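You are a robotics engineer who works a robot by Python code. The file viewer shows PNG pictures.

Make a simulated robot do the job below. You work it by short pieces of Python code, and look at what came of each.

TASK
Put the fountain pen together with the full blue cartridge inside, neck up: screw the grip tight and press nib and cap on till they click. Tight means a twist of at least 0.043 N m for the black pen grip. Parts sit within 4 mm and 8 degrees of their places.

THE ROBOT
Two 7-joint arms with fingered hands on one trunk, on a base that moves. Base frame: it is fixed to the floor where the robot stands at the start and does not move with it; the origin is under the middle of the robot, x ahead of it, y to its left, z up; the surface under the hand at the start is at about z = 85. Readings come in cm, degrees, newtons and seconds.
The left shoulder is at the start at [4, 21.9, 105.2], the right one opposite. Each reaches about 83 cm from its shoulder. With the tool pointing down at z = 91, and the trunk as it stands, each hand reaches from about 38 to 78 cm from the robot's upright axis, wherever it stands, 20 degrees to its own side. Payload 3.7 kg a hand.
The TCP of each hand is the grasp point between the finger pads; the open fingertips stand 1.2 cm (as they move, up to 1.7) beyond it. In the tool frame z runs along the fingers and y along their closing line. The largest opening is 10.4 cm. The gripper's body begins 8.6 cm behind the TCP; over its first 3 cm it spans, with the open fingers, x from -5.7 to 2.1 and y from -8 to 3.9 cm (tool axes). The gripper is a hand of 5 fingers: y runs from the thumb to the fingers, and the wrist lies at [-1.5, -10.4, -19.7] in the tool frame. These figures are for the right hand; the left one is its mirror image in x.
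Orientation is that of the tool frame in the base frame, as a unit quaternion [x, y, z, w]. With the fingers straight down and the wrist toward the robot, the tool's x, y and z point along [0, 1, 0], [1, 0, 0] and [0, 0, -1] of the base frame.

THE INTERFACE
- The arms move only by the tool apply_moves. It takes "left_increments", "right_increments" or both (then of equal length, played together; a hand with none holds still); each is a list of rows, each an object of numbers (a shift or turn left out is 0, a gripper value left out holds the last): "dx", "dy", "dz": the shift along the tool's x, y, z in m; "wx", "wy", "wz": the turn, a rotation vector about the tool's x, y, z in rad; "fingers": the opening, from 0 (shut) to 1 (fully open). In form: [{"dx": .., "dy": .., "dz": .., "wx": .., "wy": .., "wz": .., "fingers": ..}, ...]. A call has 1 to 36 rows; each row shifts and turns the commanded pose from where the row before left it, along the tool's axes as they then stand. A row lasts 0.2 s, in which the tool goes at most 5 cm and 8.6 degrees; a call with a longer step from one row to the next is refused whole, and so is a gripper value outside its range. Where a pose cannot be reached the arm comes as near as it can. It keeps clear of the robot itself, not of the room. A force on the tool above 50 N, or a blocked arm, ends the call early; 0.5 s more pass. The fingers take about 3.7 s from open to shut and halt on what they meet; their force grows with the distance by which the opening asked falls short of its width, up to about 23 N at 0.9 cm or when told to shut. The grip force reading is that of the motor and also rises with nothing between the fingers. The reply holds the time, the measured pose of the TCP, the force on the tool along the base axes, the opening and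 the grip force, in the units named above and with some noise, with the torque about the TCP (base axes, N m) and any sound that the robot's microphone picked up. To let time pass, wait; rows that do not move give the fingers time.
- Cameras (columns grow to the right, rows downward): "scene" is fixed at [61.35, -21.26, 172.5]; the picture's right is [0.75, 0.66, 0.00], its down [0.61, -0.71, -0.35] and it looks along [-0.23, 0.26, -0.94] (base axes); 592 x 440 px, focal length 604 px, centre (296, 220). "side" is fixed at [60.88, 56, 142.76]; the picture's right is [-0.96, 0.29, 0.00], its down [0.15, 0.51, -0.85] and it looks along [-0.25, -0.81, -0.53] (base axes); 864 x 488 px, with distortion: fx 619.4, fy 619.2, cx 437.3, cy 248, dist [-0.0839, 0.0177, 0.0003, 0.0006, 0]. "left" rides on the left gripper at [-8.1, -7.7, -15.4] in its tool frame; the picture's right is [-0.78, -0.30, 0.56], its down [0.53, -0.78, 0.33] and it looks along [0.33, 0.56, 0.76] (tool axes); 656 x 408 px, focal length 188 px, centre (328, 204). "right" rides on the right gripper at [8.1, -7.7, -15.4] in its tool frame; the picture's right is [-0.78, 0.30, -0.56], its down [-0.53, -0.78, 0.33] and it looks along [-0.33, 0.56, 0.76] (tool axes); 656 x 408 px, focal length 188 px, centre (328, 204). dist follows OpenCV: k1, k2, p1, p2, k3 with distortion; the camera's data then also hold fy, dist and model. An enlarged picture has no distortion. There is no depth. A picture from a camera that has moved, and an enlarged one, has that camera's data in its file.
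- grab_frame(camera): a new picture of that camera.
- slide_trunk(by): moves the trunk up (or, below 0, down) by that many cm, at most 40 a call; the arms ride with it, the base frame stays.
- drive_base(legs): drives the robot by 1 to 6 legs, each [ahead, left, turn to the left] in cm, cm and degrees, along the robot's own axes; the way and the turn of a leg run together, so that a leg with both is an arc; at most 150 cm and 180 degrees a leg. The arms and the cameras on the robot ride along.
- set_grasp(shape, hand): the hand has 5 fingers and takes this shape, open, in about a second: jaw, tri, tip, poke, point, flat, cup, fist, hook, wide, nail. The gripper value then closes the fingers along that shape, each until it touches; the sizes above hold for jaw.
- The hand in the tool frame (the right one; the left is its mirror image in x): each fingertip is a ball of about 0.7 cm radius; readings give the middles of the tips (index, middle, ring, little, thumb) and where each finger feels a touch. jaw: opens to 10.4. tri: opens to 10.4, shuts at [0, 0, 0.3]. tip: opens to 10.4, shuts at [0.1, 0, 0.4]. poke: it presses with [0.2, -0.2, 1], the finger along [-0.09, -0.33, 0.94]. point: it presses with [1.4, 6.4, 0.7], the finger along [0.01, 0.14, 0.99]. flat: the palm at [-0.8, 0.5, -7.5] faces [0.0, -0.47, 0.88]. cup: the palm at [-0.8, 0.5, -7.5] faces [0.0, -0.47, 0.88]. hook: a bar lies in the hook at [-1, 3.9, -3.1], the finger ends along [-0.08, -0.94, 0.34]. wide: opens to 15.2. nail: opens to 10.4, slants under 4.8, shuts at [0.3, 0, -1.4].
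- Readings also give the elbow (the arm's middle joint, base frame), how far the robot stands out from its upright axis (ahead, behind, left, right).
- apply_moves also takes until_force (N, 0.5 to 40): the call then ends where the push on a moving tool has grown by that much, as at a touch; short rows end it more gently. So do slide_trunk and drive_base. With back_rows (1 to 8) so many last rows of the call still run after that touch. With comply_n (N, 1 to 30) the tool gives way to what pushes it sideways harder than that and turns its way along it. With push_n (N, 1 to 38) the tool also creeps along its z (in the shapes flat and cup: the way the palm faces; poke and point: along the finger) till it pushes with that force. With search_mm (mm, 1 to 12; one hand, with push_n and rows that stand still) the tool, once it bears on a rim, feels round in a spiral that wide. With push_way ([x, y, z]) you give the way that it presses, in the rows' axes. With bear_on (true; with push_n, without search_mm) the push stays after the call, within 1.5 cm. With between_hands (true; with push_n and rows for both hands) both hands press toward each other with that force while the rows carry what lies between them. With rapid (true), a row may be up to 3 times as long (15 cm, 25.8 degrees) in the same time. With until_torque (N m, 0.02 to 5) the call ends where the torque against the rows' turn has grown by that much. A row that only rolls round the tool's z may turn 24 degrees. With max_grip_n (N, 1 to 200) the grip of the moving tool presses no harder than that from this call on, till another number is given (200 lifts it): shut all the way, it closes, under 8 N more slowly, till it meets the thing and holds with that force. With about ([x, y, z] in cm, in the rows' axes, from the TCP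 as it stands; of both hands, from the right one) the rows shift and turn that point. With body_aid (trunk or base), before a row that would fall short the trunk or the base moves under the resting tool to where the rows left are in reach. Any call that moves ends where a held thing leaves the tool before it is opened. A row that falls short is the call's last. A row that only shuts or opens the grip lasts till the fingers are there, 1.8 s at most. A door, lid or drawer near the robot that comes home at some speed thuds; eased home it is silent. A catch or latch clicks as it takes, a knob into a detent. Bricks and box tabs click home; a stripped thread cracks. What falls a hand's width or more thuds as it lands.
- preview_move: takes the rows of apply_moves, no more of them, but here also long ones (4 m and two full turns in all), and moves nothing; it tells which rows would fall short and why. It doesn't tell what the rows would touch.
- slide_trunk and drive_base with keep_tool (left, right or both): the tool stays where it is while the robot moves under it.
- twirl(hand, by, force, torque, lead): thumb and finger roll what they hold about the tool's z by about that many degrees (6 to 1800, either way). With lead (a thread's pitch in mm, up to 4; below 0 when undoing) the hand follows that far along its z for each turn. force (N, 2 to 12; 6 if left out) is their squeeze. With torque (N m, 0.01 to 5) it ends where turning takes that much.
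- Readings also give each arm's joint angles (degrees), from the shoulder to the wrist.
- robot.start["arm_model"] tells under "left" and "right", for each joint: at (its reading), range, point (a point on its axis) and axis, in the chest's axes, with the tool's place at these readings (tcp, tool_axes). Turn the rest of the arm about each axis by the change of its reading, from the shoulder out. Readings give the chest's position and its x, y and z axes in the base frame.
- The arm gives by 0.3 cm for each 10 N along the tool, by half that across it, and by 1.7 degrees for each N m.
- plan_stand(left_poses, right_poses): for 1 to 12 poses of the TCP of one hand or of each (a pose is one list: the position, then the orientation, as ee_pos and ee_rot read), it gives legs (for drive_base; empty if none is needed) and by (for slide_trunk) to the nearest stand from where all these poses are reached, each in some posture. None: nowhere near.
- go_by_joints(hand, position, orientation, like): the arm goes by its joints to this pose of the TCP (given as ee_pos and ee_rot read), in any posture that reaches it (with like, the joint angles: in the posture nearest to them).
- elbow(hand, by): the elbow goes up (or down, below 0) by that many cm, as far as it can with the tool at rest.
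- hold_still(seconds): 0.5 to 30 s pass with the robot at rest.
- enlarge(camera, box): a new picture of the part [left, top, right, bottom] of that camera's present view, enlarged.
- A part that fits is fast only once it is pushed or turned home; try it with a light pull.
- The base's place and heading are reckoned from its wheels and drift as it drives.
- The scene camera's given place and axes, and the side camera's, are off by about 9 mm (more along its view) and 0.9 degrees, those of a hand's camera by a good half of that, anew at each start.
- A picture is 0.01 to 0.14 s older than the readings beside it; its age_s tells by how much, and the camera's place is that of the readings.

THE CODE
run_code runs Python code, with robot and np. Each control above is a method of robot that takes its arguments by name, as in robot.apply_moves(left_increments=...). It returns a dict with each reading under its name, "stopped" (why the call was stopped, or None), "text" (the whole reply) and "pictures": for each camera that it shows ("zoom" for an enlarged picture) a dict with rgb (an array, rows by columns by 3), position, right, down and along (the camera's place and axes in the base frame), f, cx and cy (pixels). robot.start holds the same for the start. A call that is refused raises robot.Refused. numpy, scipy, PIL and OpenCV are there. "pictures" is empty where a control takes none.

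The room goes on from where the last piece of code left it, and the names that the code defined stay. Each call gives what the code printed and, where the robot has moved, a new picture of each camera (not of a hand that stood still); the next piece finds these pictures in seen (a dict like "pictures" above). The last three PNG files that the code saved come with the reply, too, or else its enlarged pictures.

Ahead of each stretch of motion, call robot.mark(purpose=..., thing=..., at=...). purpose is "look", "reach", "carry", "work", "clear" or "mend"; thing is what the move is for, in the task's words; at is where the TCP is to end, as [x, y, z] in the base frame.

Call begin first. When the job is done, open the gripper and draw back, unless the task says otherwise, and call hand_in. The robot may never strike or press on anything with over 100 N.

Request:
begin()

```text
The code runs in /workdir/runs/start0.
t: 0.0
left_ee_pos: [46.01, 16.81, 117.56]
left_ee_rot: [0.707, 0.707, -0.001, -0.001]
left_force: [-0.3, 0.1, -0.3]
left_moment: [0.02, 0.02, 0.01]
left_opening: 10.35
left_finger_force: 0.0
left_shape: jaw
left_fingertips: [[-0.57, 5.84, 0.25], [1.02, 5.83, 0.33], [2.79, 5.99, -0.01], [4.33, 5.69, -1.96], [-0.03, -5.89, 0.19]]
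left_joint angles: [113.5, 34.1, -57.1, 92.5, 78.8, -115.2, 52.6]
left_elbow: [28.39, 38.31, 116.81]
right_ee_pos: [44.79, -20.83, 115.13]
right_ee_rot: [0.707, 0.707, -0.001, -0.001]
right_force: [-0.8, -0.2, -0.2]
right_moment: [-0.01, 0.0, 0.02]
right_opening: 10.38
right_finger_force: 0.0
right_shape: jaw
right_fingertips: [[0.55, 5.68, 0.25], [-1.06, 5.83, 0.39], [-2.82, 5.94, 0.01], [-4.28, 5.65, -1.91], [-0.03, -5.93, 0.17]]
right_joint angles: [109.4, 42.1, -54.3, 100.0, -99.7, 115.1, -128.4]
right_elbow: [26.79, -41.72, 114.82]
trunk travel left (down, up): [-28.9, 18.3]
robot x, y, heading: [0.07, 0.34, 0.1]
stands out: [53.6, 40.3, 46.1, 49.9]
chest position: [0.24, 0.02, 105.16]
chest axes: [[1.0, 0.0, -0.0017], [0.0, 1.0, 0.0002], [0.0017, -0.0002, 1.0]]
at 0 s; pictures: scene, right, left, side
```

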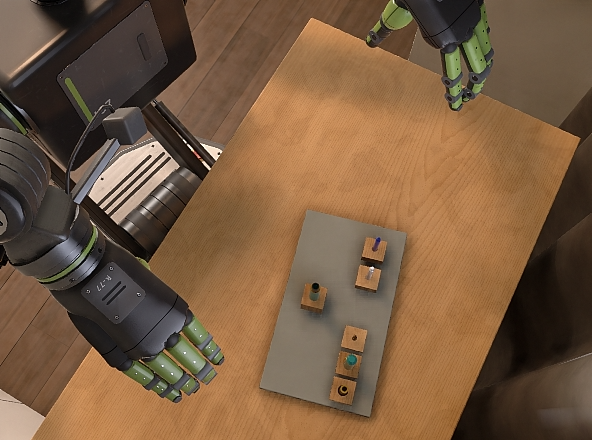

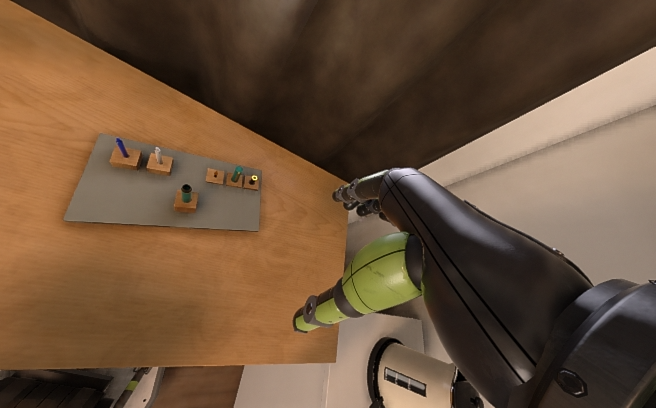

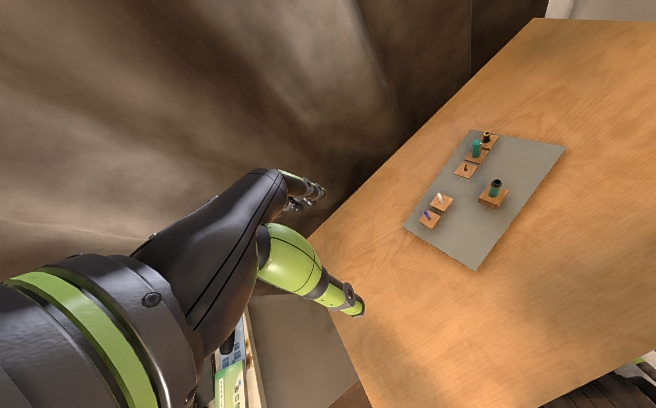

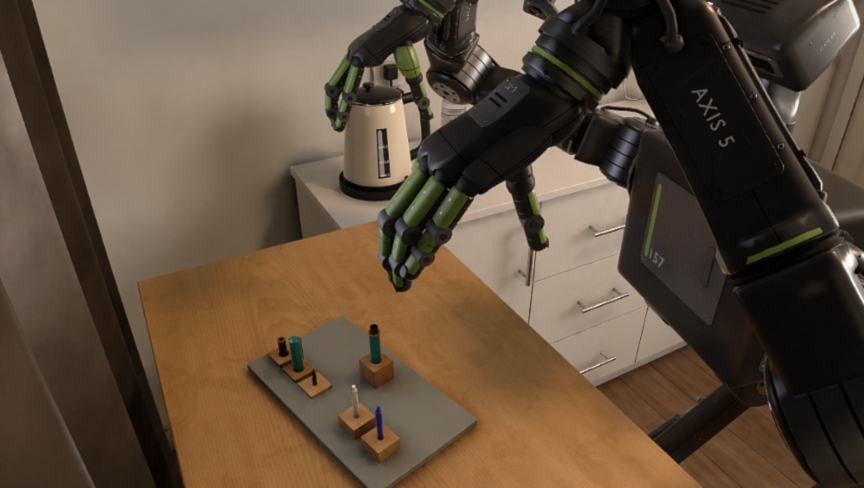

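```python
from PIL import Image
import json
print(robot.start.keys())
def sv(p,name): Image.fromarray(np.asarray(p['rgb']).astype(np.uint8)).save(name)
Z={}
def zoom(cam,box,name):
    r=robot.enlarge(camera=cam,box=box)
    p=r['pictures']['zoom']; Z[name]=p
    sv(p,name+'.png')
    print(name,{k:(v if k!='rgb' else v.shape) for k,v in p.items()})
    return p
zoom('side',[255,310,415,410],'s1')
zoom('side',[320,370,430,470],'s2')
zoom('scene',[290,225,410,415],'c1')
print(robot.start['arm_model'])
```

```text
dict_keys(['stopped', 'text', 't', 'left_ee_pos', 'left_ee_rot', 'left_force', 'left_moment', 'left_opening', 'left_finger_force', 'left_shape', 'left_fingertips', 'left_joint angles', 'left_elbow', 'right_ee_pos', 'right_ee_rot', 'right_force', 'right_moment', 'right_opening', 'right_finger_force', 'right_shape', 'right_fingertips', 'right_joint angles', 'right_elbow', 'trunk travel left (down, up)', 'robot x, y, heading', 'stands out', 'chest position', 'chest axes', 'pictures', 'arm_model'])
s1 {'position': array([ 60.88,  56.  , 142.76]), 'right': array([-0.9571,  0.2898,  0.    ]), 'down': array([ 0.1533,  0.5065, -0.8485]), 'along': array([-0.2459, -0.8121, -0.5292]), 'f': 2950.1, 'cx': 925.1, 'cy': -295.5, 'age_s': 0.078, 'rgb': (486, 864, 3)}
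s2 {'position': array([ 60.88,  56.  , 142.76]), 'right': array([-0.9571,  0.2898,  0.    ]), 'down': array([ 0.1533,  0.5065, -0.8485]), 'along': array([-0.2459, -0.8121, -0.5292]), 'f': 2932.6, 'cx': 730.9, 'cy': -579.8, 'age_s': 0.078, 'rgb': (486, 864, 3)}
c1 {'position': array([ 61.35, -21.26, 172.5 ]), 'right': array([0.754 , 0.6569, 0.    ]), 'down': array([ 0.615 , -0.706 , -0.3511]), 'along': array([-0.2306,  0.2648, -0.9363]), 'f': 1399.8, 'cx': 170.9, 'cy': -11.6, 'age_s': 0.093, 'rgb': (440, 592, 3)}
{'left': {'at': [113.51, 34.12, -57.08, 92.49, 78.84, -115.24, 52.64], 'range': [[-66.0, 170.0], [-23.0, 147.0], [-147.0, 147.0], [2.0, 144.0], [-164.0, 164.0], [-115.0, 115.0], [-172.0, 172.0]], 'point': [[3.83, 15.09, 0.06], [3.83, 21.94, 0.06], [11.05, 27.28, 3.21], [28.32, 38.34, 11.95], [31.54, 32.67, 18.96], [35.14, 18.36, 32.33], [38.46, 18.36, 27.95]], 'axis': [[0.0, -1.0, 0.0002], [-0.4005, 0.0002, 0.9163], [-0.7586, -0.561, -0.3314], [0.6155, -0.45, -0.6471], [-0.1807, 0.7186, -0.6716], [-0.6336, -0.6073, -0.4793], [-0.6035, 0.0002, 0.7974]], 'slides': [False, False, False, False, False, False, False], 'tcp': [45.63, 16.86, 12.63], 'tool_axes': [[-0.0003, 1.0, -0.0005], [1.0, 0.0003, 0.0021], [0.0021, -0.0005, -1.0]]}, 'right': {'at': [109.41, 42.13, -54.28, 100.01, -99.75, 115.12, -128.41], 'range': [[-66.0, 170.0], [-23.0, 147.0], [-147.0, 147.0], [2.0, 144.0], [-164.0, 164.0], [-115.0, 115.0], [-172.0, 172.0]], 'point': [[3.83, -15.04, 0.07], [3.83, -21.89, 0.07], [10.48, -28.27, 2.43], [26.64, -41.96, 9.39], [29.93, -36.42, 16.48], [33.75, -22.29, 29.98], [37.07, -22.29, 25.59]], 'axis': [[0.0, -1.0, 0.0002], [0.3338, -0.0002, -0.9426], [0.6991, -0.6707, 0.2477], [-0.6402, -0.4328, 0.6347], [0.1921, 0.7097, 0.6778], [-0.6247, 0.6211, -0.4733], [0.6037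, -0.0003, -0.7972]], 'slides': [False, False, False, False, False, False, False], 'tcp': [44.24, -20.8, 10.28], 'tool_axes': [[-0.0001, 1.0, -0.0005], [1.0, 0.0001, 0.0024], [0.0024, -0.0005, -1.0]]}}
at 0 s; pictures: s1.png, s2.png, c1.png
```

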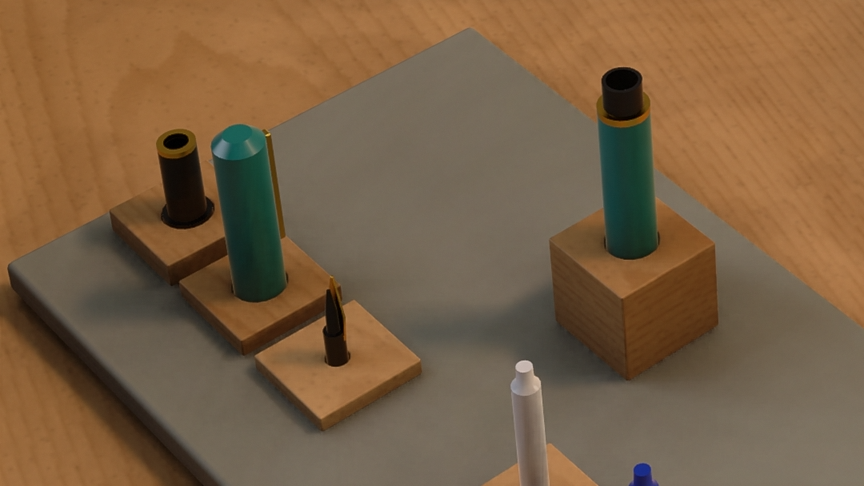

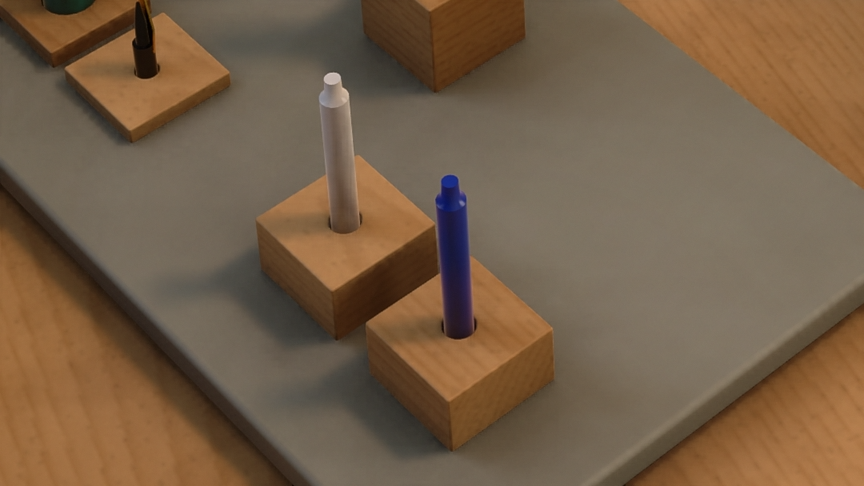

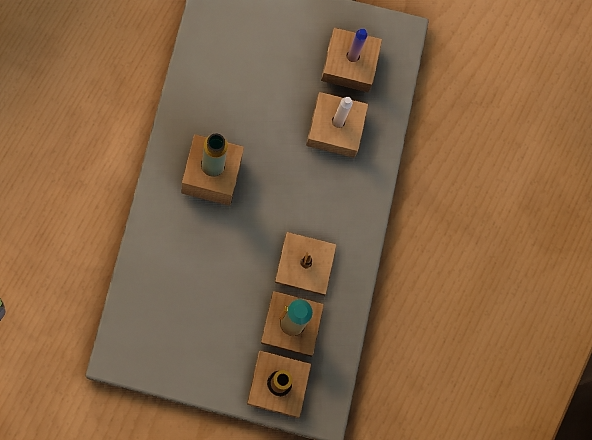

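```python
zoom('side',[262,325,342,400],'s3')
zoom('side',[335,315,415,395],'s4')
zoom('scene',[320,320,385,410],'c2')
```

```text
s3 {'position': array([ 60.88,  56.  , 142.76]), 'right': array([-0.9571,  0.2898,  0.    ]), 'down': array([ 0.1533,  0.5065, -0.8485]), 'along': array([-0.2459, -0.8121, -0.5292]), 'f': 3936.8, 'cx': 1299.7, 'cy': -491.5, 'age_s': 0.078, 'rgb': (486, 864, 3)}
s4 {'position': array([ 60.88,  56.  , 142.76]), 'right': array([-0.9571,  0.2898,  0.    ]), 'down': array([ 0.1533,  0.5065, -0.8485]), 'along': array([-0.2459, -0.8121, -0.5292]), 'f': 3717.7, 'cx': 808.1, 'cy': -402.7, 'age_s': 0.078, 'rgb': (486, 864, 3)}
c2 {'position': array([ 61.35, -21.26, 172.5 ]), 'right': array([0.754 , 0.6569, 0.    ]), 'down': array([ 0.615 , -0.706 , -0.3511]), 'along': array([-0.2306,  0.2648, -0.9363]), 'f': 2955.1, 'cx': 19.8, 'cy': -488.9, 'age_s': 0.093, 'rgb': (440, 592, 3)}
at 0 s; pictures: s3.png, s4.png, c2.png
```

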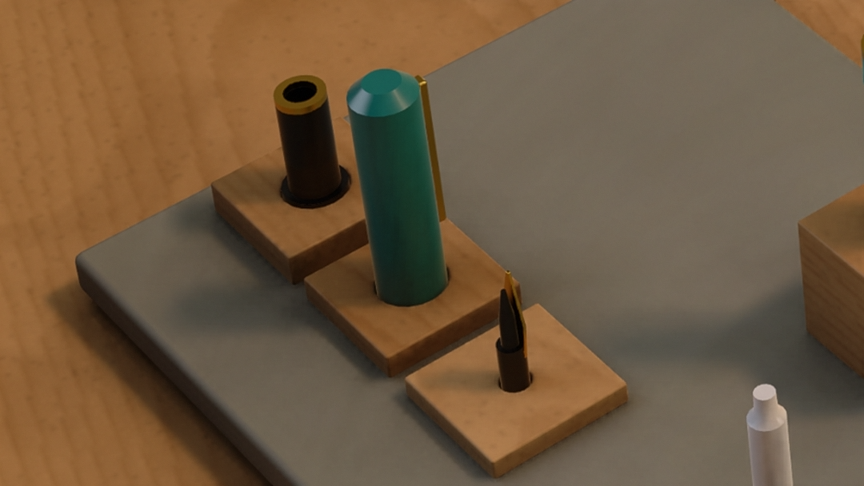

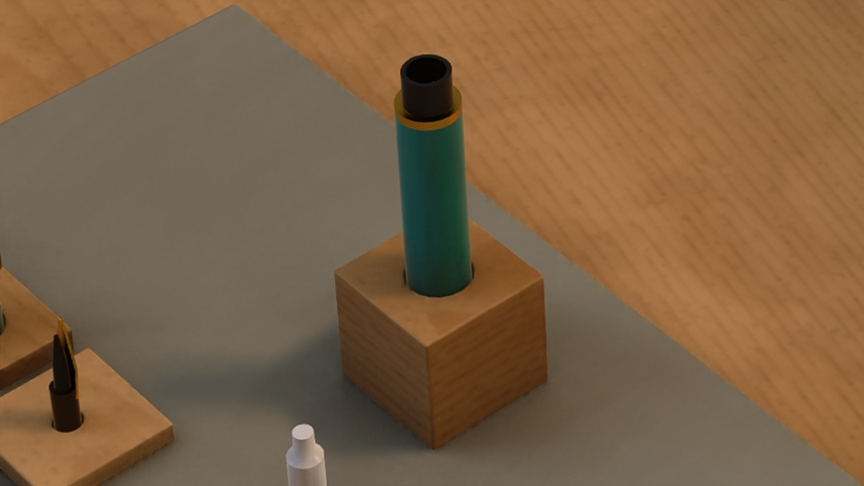

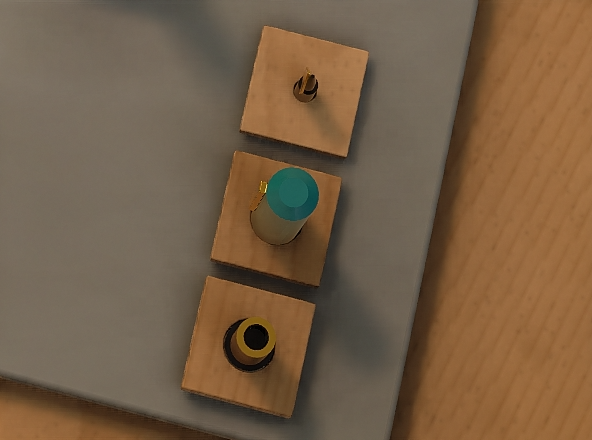

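```python
zoom('scene',[295,230,395,320],'c3')
zoom('right',[100,125,270,225],'r1')
zoom('left',[400,120,530,240],'l1')
```

```text
c3 {'position': array([ 61.35, -21.26, 172.5 ]), 'right': array([0.754 , 0.6569, 0.    ]), 'down': array([ 0.615 , -0.706 , -0.3511]), 'along': array([-0.2306,  0.2648, -0.9363]), 'f': 2955.1, 'cx': 56.4, 'cy': -48.9, 'age_s': 0.093, 'rgb': (440, 592, 3)}
r1 {'position': array([ 36.89, -12.7 , 130.78]), 'right': array([ 0.2966, -0.7747,  0.5584]), 'down': array([-0.7769, -0.5359, -0.3307]), 'along': array([ 0.5554, -0.3357, -0.7609]), 'f': 723.8, 'cx': 879.8, 'cy': 315.9, 'age_s': 0.07, 'rgb': (408, 656, 3)}
l1 {'position': array([ 38.46,   8.62, 133.05]), 'right': array([-0.2952, -0.7756, -0.558 ]), 'down': array([-0.7775,  0.5345, -0.3316]), 'along': array([ 0.5553,  0.3359, -0.7607]), 'f': 637.7, 'cx': -137.8, 'cy': 285.6, 'age_s': 0.077, 'rgb': (408, 656, 3)}
at 0 s; pictures: c3.png, r1.png, l1.png
```

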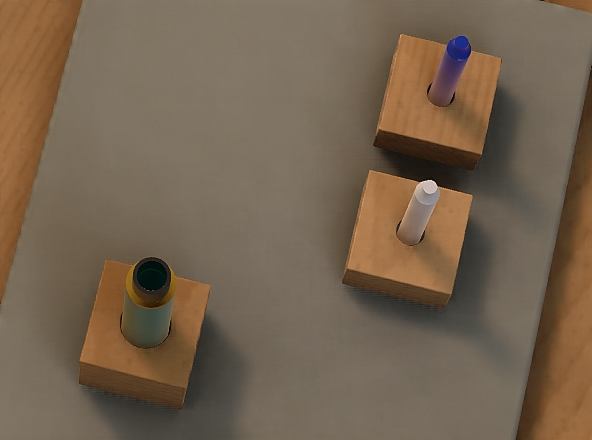

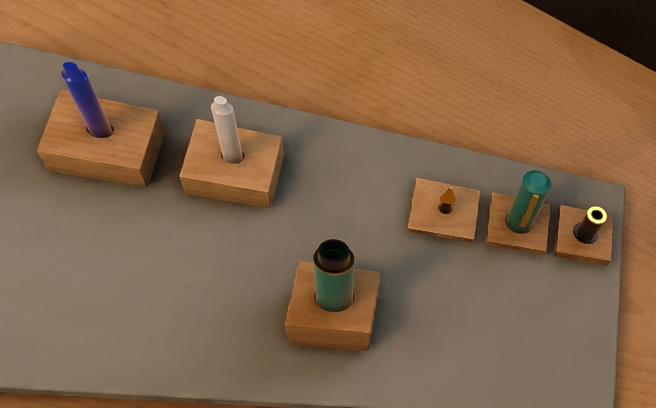

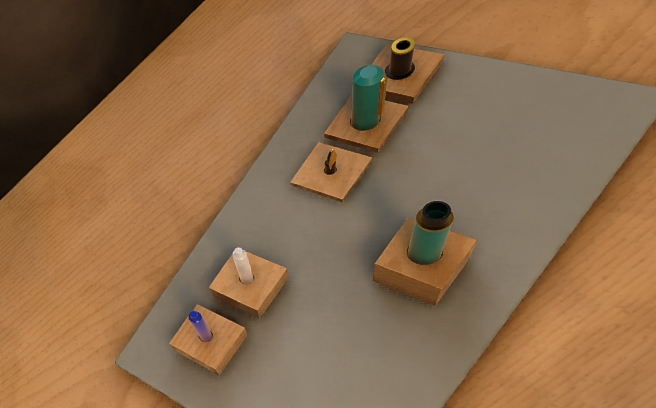

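```python
zoom('right',[95,122,204,190],'r2')
zoom('right',[165,155,274,223],'r3')
zoom('left',[420,120,529,188],'l2')
```

```text
r2 {'position': array([ 36.89, -12.7 , 130.78]), 'right': array([ 0.2966, -0.7747,  0.5584]), 'down': array([-0.7769, -0.5359, -0.3307]), 'along': array([ 0.5554, -0.3357, -0.7609]), 'f': 1125.4, 'cx': 1399.0, 'cy': 492.0, 'age_s': 0.07, 'rgb': (408, 656, 3)}
r3 {'position': array([ 36.89, -12.7 , 130.78]), 'right': array([ 0.2966, -0.7747,  0.5584]), 'down': array([-0.7769, -0.5359, -0.3307]), 'along': array([ 0.5554, -0.3357, -0.7609]), 'f': 1125.4, 'cx': 979.0, 'cy': 294.0, 'age_s': 0.07, 'rgb': (408, 656, 3)}
l2 {'position': array([ 38.46,   8.62, 133.05]), 'right': array([-0.2952, -0.7756, -0.558 ]), 'down': array([-0.7775,  0.5345, -0.3316]), 'along': array([ 0.5553,  0.3359, -0.7607]), 'f': 1125.4, 'cx': -551.0, 'cy': 504.0, 'age_s': 0.077, 'rgb': (408, 656, 3)}
at 0 s; pictures: r2.png, r3.png, l2.png
```

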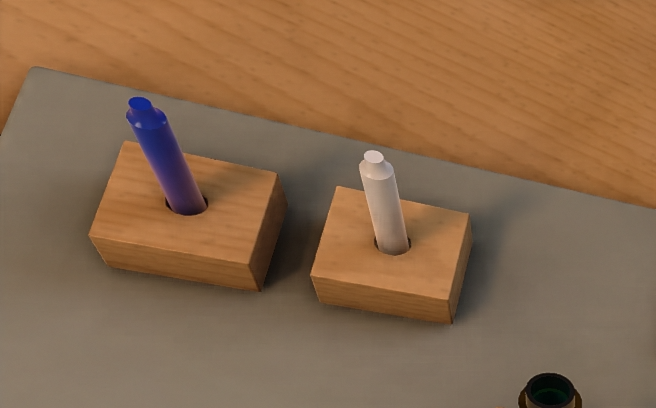

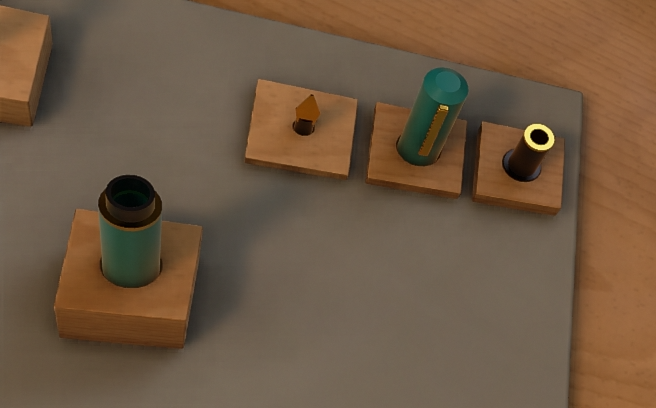

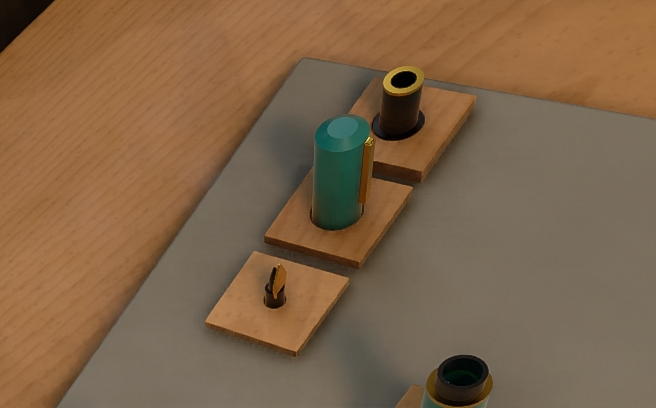

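```python
zoom('left',[408,168,517,236],'l3')
zoom('side',[360,200,570,310],'s5')
zoom('scene',[110,290,250,420],'c4')
```

```text
l3 {'position': array([ 38.46,   8.62, 133.05]), 'right': array([-0.2952, -0.7756, -0.558 ]), 'down': array([-0.7775,  0.5345, -0.3316]), 'along': array([ 0.5553,  0.3359, -0.7607]), 'f': 1125.4, 'cx': -479.0, 'cy': 216.0, 'age_s': 0.077, 'rgb': (408, 656, 3)}
s5 {'position': array([ 60.88,  56.  , 142.76]), 'right': array([-0.9571,  0.2898,  0.    ]), 'down': array([ 0.1533,  0.5065, -0.8485]), 'along': array([-0.2459, -0.8121, -0.5292]), 'f': 2539.3, 'cx': 317.6, 'cy': 214.3, 'age_s': 0.078, 'rgb': (486, 864, 3)}
c4 {'position': array([ 61.35, -21.26, 172.5 ]), 'right': array([0.754 , 0.6569, 0.    ]), 'down': array([ 0.615 , -0.706 , -0.3511]), 'along': array([-0.2306,  0.2648, -0.9363]), 'f': 2045.8, 'cx': 688.6, 'cy': -236.9, 'age_s': 0.093, 'rgb': (440, 592, 3)}
at 0 s; pictures: l3.png, s5.png, c4.png
```

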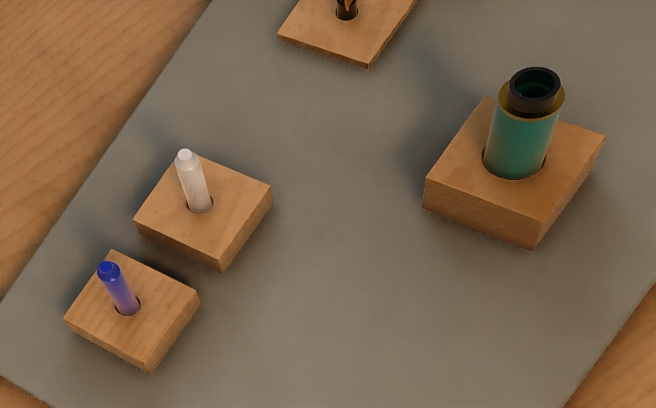

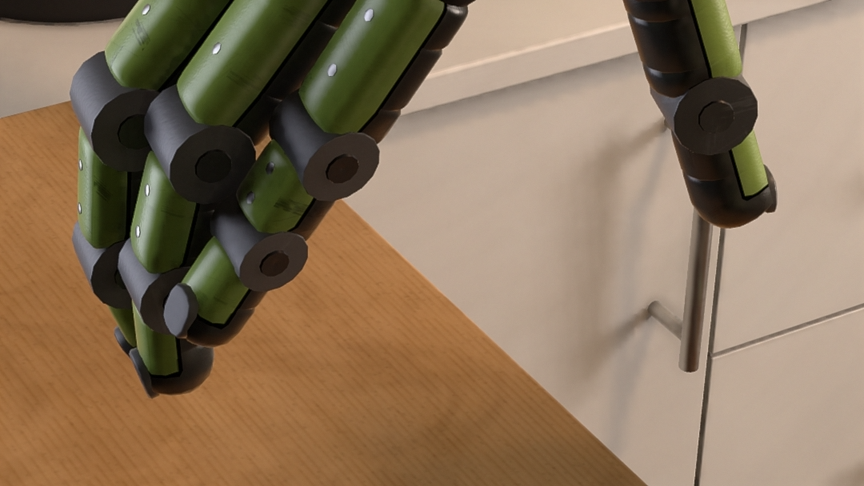

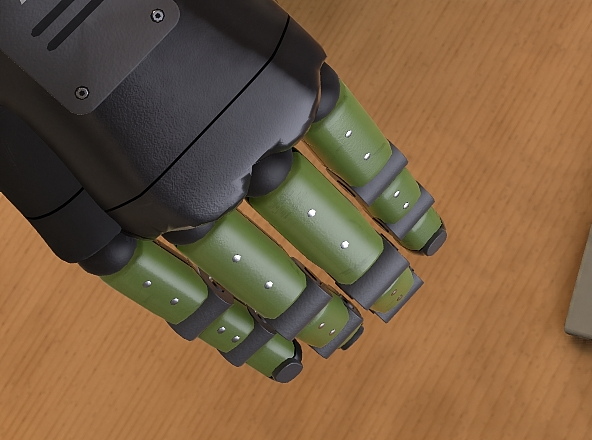

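```python
from scipy.spatial.transform import Rotation as R
from scipy.optimize import least_squares
S=robot.start
CAMOF={}; POSE={}
for n in Z:
    CAMOF[n]={'s':'side','c':'scene','r':'right','l':'left'}[n[0]]
    if n[0] in 'rl':
        h=CAMOF[n]; POSE[n]=(np.array(S[h+'_ee_pos']),R.from_quat(S[h+'_ee_rot']))
obs=[]
def add(pt,*l):
    for n,u,v in l: obs.append((pt,n,u,v))
add('barrel_top',('s4',426.5,69),('c3',152,274.5),('r3',130,191.5),('l3',535,83.5))
add('grip_top',('s3',300,91),('c2',256,336.5),('r3',538.5,137.5),('l2',403.5,79))
add('cap_top',('s3',381.5,81.5),('c2',294,189),('r3',448,82.5),('l2',342,127.5))
add('nib_top',('s3',508,271),('c2',309,69),('r3',312,95),('l2',280,264))
add('blue_top',('s2',450,181),('c3',461,43),('r2',139,103.5),('l3',106,266.5))
add('white_top',('s2',332,78.5),('c3',430,187.5),('r2',373,156.5),('l3',185,154))
order={'s':['-+','++','+-','--'],'c':['+-','++','-+','--'],'r':['++','-+','--','+-'],'l':['-+','--','+-','++']}
def blk(b,n,pts):
    for k,p in zip(order[n[0]],pts):
        if p: obs.append((b+':'+k,n,p[0],p[1]))
blk('barrel','s4',[(335,273),(429,346),(544,278),None]);blk('barrel','c3',[(105,261),(210,285),(186,391),(79,367)])
blk('barrel','r3',[(76,209),(202,226),(186,320),(55,306)]);blk('barrel','l3',[(486,97),(605,137),(543,221),(425,177)])
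blk('nib','s3',[(406,378),(494,464),(627,385),(538,304)]);blk('nib','c2',[(264,26),(368,52),(346,154),(240,129)])
blk('nib','r3',[(257,80),(357,99),(349,174),(245,159)]);blk('nib','l2',[(254,251),(349,278),(296,352),(206,321)])
blk('cap','s3',[(305,279),(388,358),None,None]);blk('cap','c2',[(236,151),(341,178),(318,281),(211,254)])
blk('cap','r3',[(377,103),(467,121),(461,193),(367,178)]);blk('cap','l2',[None,(413,187),(359,263),(264,236)])
blk('grip','s3',[(211,183),(290,260),None,None]);blk('grip','c2',[(208,276),(315,304),(291,412),(182,383)])
blk('grip','r3',[(482,122),(564,139),(561,208),(474,195)]);blk('grip','l2',[None,(476,95),(421,172),None])
blk('blue','s2',[(366,324),(451,402),(553,328),None]);blk('blue','c3',[(400,34),(501,58),(479,154),(376,130)])
blk('blue','r2',[(124,141),(276,172),(249,264),(89,235)]);blk('blue','l3',[(111,249),(197,291),(146,362),(64,318)])
blk('white','s2',[(257,220),(333,292),(436,224),(358,156)]);blk('white','c3',[(370,171),(472,195),(450,292),(345,268)])
blk('white','r2',[(337,186),(470,213),(450,301),(310,275)]);blk('white','l3',[None,(271,186),(219,259),(133,218)])
cams=['scene','side','right','left']
def camM(p):
    M=np.array([p['right'],p['down'],p['along']],float); U,_,V=np.linalg.svd(M); return U@V
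def corr(p,c):
    M=camM(p)  # corrections in camera's own axes
    return np.array(p['position'])+M.T@c[:3], R.from_rotvec(np.radians(c[3:])).as_matrix()@M
def proj(p,c,X):
    C,M=corr(p,c); q=(np.asarray(X)-C)@M.T
    return np.stack([p['cx']+p['f']*q[...,0]/q[...,2],p['cy']+p['f']*q[...,1]/q[...,2]],-1)
def ray(p,c,u,v):
    C,M=corr(p,c); d=M.T@np.array([(u-p['cx'])/p['f'],(v-p['cy'])/p['f'],1]); return C,d/np.linalg.norm(d)
def tri(rs):
    A=np.zeros((3,3));b=np.zeros(3)
    for C,d in rs:
        P=np.eye(3)-np.outer(d,d);A+=P;b+=P@C
    X=np.linalg.solve(A,b); return X,[round(float(np.linalg.norm(np.cross(X-C,d))),3) for C,d in rs]
np.set_printoptions(precision=3,suppress=True,linewidth=160)
blocks=['barrel','nib','cap','grip','blue','white']
known=[]  # (X, name,u,v,sigma px)
def BA(verbose=True):
    global CC,PT,BL,ANG,HW
    free=sorted({o[0] for o in obs if ':' not in o[0]})
    x0=[np.zeros(24)]
    for f in free: x0.append(tri([ray(Z[n],np.zeros(6),u,v) for p,n,u,v in obs if p==f])[0])
    for b in blocks: x0.append(x0[1+free.index(b+'_top')]-[0,0,3])
    x0.append([2.1,1.5])
    groups=sorted({tuple(np.round(Z[n]['position'],0)) for _,n,_,_ in obs if CAMOF[n] in('left','right')})
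    x0.append(np.zeros(6*len(groups))); x0=np.concatenate(x0)
    def unpack(x):
        cc={c:x[6*i:6*i+6] for i,c in enumerate(cams)};k=24
        pt={f:x[k+3*i:k+3*i+3] for i,f in enumerate(free)};k+=3*len(free)
        bl={f:x[k+3*i:k+3*i+3] for i,f in enumerate(blocks)};k+=18
        return cc,pt,bl,x[k],x[k+1],x[k+2:].reshape(-1,6)
    def res(x):
        cc,pt,bl,a,hw,g=unpack(x);r=[]
        u=np.array([np.cos(a),np.sin(a),0]);v=np.array([np.sin(a),-np.cos(a),0])
        for p,n,uu,vv in obs:
            if ':' in p:
                b,k=p.split(':');X=bl[b]+hw*(u*(1 if k[0]=='+' else -1)+v*(1 if k[1]=='+' else -1))
            else: X=pt[p]
            c=cc[CAMOF[n]]
            if CAMOF[n] in('left','right'): c=c+g[groups.index(tuple(np.round(Z[n]['position'],0)))]
            r.extend((proj(Z[n],c,X)-[uu,vv])/1.0)
        for X,n,uu,vv,s in known: r.extend((proj(Z[n],cc[CAMOF[n]],X)-[uu,vv])/s)
        for c in cams:
            s=1 if c in('scene','side') else .55
            r.extend(cc[c]/(s*np.array([.45,.45,.7,.52,.52,.52])))
        r.extend((g/np.array([.03,.03,.03,.06,.06,.06])).ravel())
        return np.array(r)
    s=least_squares(res,x0,loss='soft_l1',f_scale=2)
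    CC,PT,BL,ANG,HW,g=unpack(s.x)
    cov=np.linalg.inv(s.jac.T@s.jac);sd=unpack(np.sqrt(np.diag(cov)))
    r=res(s.x)[:2*len(obs)].reshape(-1,2)
    print('rms',np.sqrt((r**2).mean()),'ang',np.degrees(ANG),'hw',HW)
    for o,e in zip(obs,r):
        if np.abs(e).max()>2.5: print('  outlier',o,e)
    for X,n,uu,vv,s_ in known: print('  known',n,proj(Z[n],CC[CAMOF[n]],X)-[uu,vv])
    for c in cams: print(c,CC[c],sd[0][c])
    for f in free: print(f,PT[f],sd[1][f])
    for f in blocks: print('blk',f,BL[f])
BA()
for h in ['left','right']:
    T=np.array(S[h+'_ee_pos'])+R.from_quat(S[h+'_ee_rot']).apply(np.array(S[h+'_fingertips']))
    n='s5' if h=='left' else 'c4'
    print(h,proj(Z[n],CC[CAMOF[n]],T))
```

```text
rms 0.8996528209157261 ang 116.61887533499876 hw 1.582830308718128
  outlier ('barrel:-+', 'c3', 186, 391) [-0.636 -2.556]
  outlier ('barrel:--', 'c3', 79, 367) [ 1.304 -4.687]
  outlier ('cap:-+', 'c2', 318, 281) [0.291 3.054]
  outlier ('cap:--', 'c2', 211, 254) [0.36  2.508]
scene [-0.179 -0.063 -1.883 -0.325 -0.086 -0.229] [0.284 0.319 0.545 0.215 0.195 0.194]
side [ 0.551 -0.588  0.718 -0.418 -0.076  0.392] [0.288 0.371 0.586 0.215 0.197 0.173]
right [-0.109 -0.05   1.714 -0.02  -0.288  0.21 ] [0.203 0.199 0.288 0.191 0.182 0.189]
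left [-0.151  0.041  0.082  0.228 -0.114 -0.574] [0.21  0.187 0.264 0.19  0.18  0.196]
barrel_top [50.036 -4.375 94.637] [0.264 0.214 0.474]
blue_top [52.065  7.279 92.695] [0.274 0.221 0.489]
cap_top [59.788 -8.238 91.98 ] [0.328 0.234 0.501]
grip_top [ 61.44  -11.598  89.411] [0.345 0.255 0.529]
nib_top [57.935 -4.906 89.403] [0.317 0.227 0.525]
white_top [54.089  3.239 92.685] [0.286 0.214 0.49 ]
blk barrel [50.023 -4.398 89.015]
blk nib [58.07  -4.853 86.519]
blk cap [59.761 -8.259 86.626]
blk grip [ 61.422 -11.574  86.812]
blk blue [52.037  7.264 87.862]
blk white [54.057  3.229 87.838]
left [[129.59  267.742]
 [150.208 316.979]
 [164.369 356.523]
 [200.793 307.827]
 [720.951 188.025]]
right [[429.298 227.194]
 [394.778 274.882]
 [352.349 324.512]
 [296.09  352.535]
 [132.169 -16.87 ]]
at 0 s; pictures: none, as the robot has not moved
```

```python
import cv2
for i in range(3):
    r=robot.grab_frame(camera='right'); print([k for k in r], r['text'][:300]); p=r['pictures']['right']; print(p['position'],p['right'],p['along'],p['f'],p['cx'],p['cy'])
def crop(n,box,s=4,pts=(),gain=1.3,grid=True):
    im=np.asarray(Z[n]['rgb']).astype(np.float32)
    l,t,r,b=[int(v) for v in box]
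    M=np.array([[s,0,-l*s+(s-1)/2],[0,s,-t*s+(s-1)/2]],np.float32)
    im=cv2.warpAffine(im,M,(int((r-l)*s),int((b-t)*s)),flags=cv2.INTER_CUBIC)
    im=np.clip(255*(np.clip(im,0,255)/255)**(1/gain),0,255).astype(np.uint8).copy()
    for u,v in pts:
        x,y=(u-l)*s+(s-1)/2,(v-t)*s+(s-1)/2
        if abs(x)<1e4 and abs(y)<1e4: cv2.circle(im,(int(round(x*16)),int(round(y*16))),20,(255,0,0),-1,cv2.LINE_AA,4)
    if grid:
        for u in range((l//20+1)*20,r,20):
            x=int((u-l)*s+(s-1)/2);cv2.line(im,(x,0),(x,8),(255,255,0),1);cv2.putText(im,str(u),(x-12,20),0,0.38,(255,255,0),1)
        for v in range((t//20+1)*20,b,20):
            y=int((v-t)*s+(s-1)/2);cv2.line(im,(0,y),(8,y),(255,255,0),1);cv2.putText(im,str(v),(10,y+4),0,0.38,(255,255,0),1)
    return im
def corners(b):
    u=np.array([np.cos(ANG),np.sin(ANG),0]);v=np.array([np.sin(ANG),-np.cos(ANG),0])
    return np.array([BL[b]+HW*(u*i+v*j) for i in(-1,1) for j in (-1,1)])
def P(n,X): return proj(Z[n],CC[CAMOF[n]],np.array(X))
ims=[]
for n in ['c3','s4','r3','l3']:
    c=P(n,BL['barrel']); w=130 if n=='s4' else 104; s=4 if n=='s4' else 5
    ims.append(crop(n,[int(c[0])-w,int(c[1])-w,int(c[0])+w,int(c[1])+w],s*0.5,P(n,corners('barrel'))))
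Image.fromarray(np.vstack([np.hstack(ims[:2]),np.hstack(ims[2:])])).save('o.png')
```

```text
['stopped', 'text', 'taken', 'pictures'] taken
[ 36.89 -12.7  130.78] [ 0.297 -0.775  0.558] [ 0.555 -0.336 -0.761] 187.6 328.0 204.0
['stopped', 'text', 'taken', 'pictures'] taken
[ 36.89 -12.7  130.78] [ 0.297 -0.775  0.558] [ 0.555 -0.336 -0.761] 187.6 328.0 204.0
['stopped', 'text', 'taken', 'pictures'] taken
[ 36.89 -12.7  130.78] [ 0.297 -0.775  0.558] [ 0.555 -0.336 -0.761] 187.6 328.0 204.0
at 0 s; pictures: o.png
```

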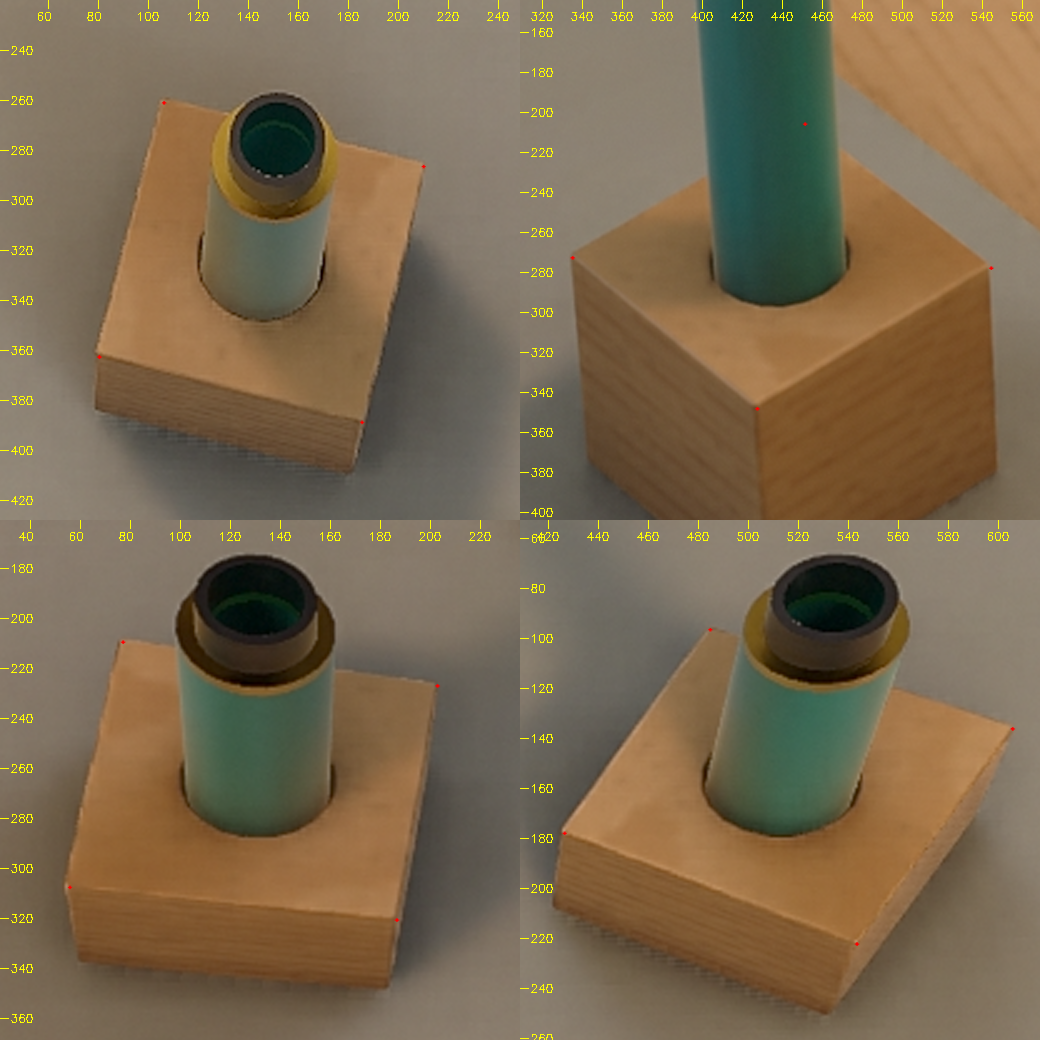

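```python
def zoom(cam,box,name,save=False):
    r=robot.enlarge(camera=cam,box=[int(round(b)) for b in box]); p=r['pictures']['zoom']; Z[name]=p; CAMOF[name]=cam
    if save: sv(p,name+'.png')
    return p
def fullproj(cam,p,X):
    uv=proj(p,CC[cam],X)
    if cam=='side':
        x=(uv-[p['cx'],p['cy']])/p['f'];r2=(x**2).sum(-1,keepdims=True)
        uv=x*(1-0.0839*r2+0.0177*r2**2)*p['f']+[p['cx'],p['cy']]
    return uv
def look(cam,X,name,k=6,save=False):
    p=robot.grab_frame(camera=cam)['pictures'][cam];H,W=p['rgb'].shape[:2]
    u,v=fullproj(cam,p,np.array(X,float));w,h=W/k/2,H/k/2
    u=np.clip(u,w,W-w);v=np.clip(v,h,H-h)
    return zoom(cam,[u-w,v-h,u+w,v+h],name,save)
def tips(st,h): return np.array(st[h+'_ee_pos'])+R.from_quat(st[h+'_ee_rot']).apply(np.array(st[h+'_fingertips']))
def drawballs(n,Xs,rad=0.7,gain=1.5,raw=True):
    p=Z[n];im=(255*(np.asarray(p['rgb'])/255.)**(1/gain)).astype(np.uint8).copy()
    for c,col in ((CC[CAMOF[n]],(255,0,0)),(np.zeros(6),(0,255,255)))[:2 if raw else 1]:
        C,M=corr(p,c)
        for X in Xs:
            d=X-C;d/=np.linalg.norm(d);a=np.cross(d,[0,0,1]);a/=np.linalg.norm(a);b=np.cross(d,a)
            t=np.linspace(0,2*np.pi,40)[:,None]
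            q=proj(p,c,X+rad*(np.cos(t)*a+np.sin(t)*b))
            cv2.polylines(im,[np.round(q*16).astype(np.int32)],True,col,1,cv2.LINE_AA,4)
    return im
TR=tips(S,'right');TL=tips(S,'left')
look('right',TR[4],'rt');look('right',TR[0],'ri');look('left',TL[4],'lt');look('left',TL[0],'li')
Image.fromarray(np.vstack([np.hstack([drawballs('rt',TR),drawballs('ri',TR)]),np.hstack([drawballs('lt',TL),drawballs('li',TL)])])).save('o1.png')
look('scene',TL[4],'ct');look('scene',TL[1],'ci');look('side',TL[4],'st');look('side',TL[2],'si');look('side',TR[4],'srt');look('side',TR[0],'sri')
Image.fromarray(np.hstack([drawballs('ct',TL),drawballs('ci',TL),drawballs('c4',TR)])).save('o2.png')
Image.fromarray(np.vstack([np.hstack([drawballs('st',TL),drawballs('si',TL)]),np.hstack([drawballs('srt',TR),drawballs('sri',TR)])])).save('o3.png')
```

```text
at 0 s; pictures: o1.png, o2.png, o3.png
```

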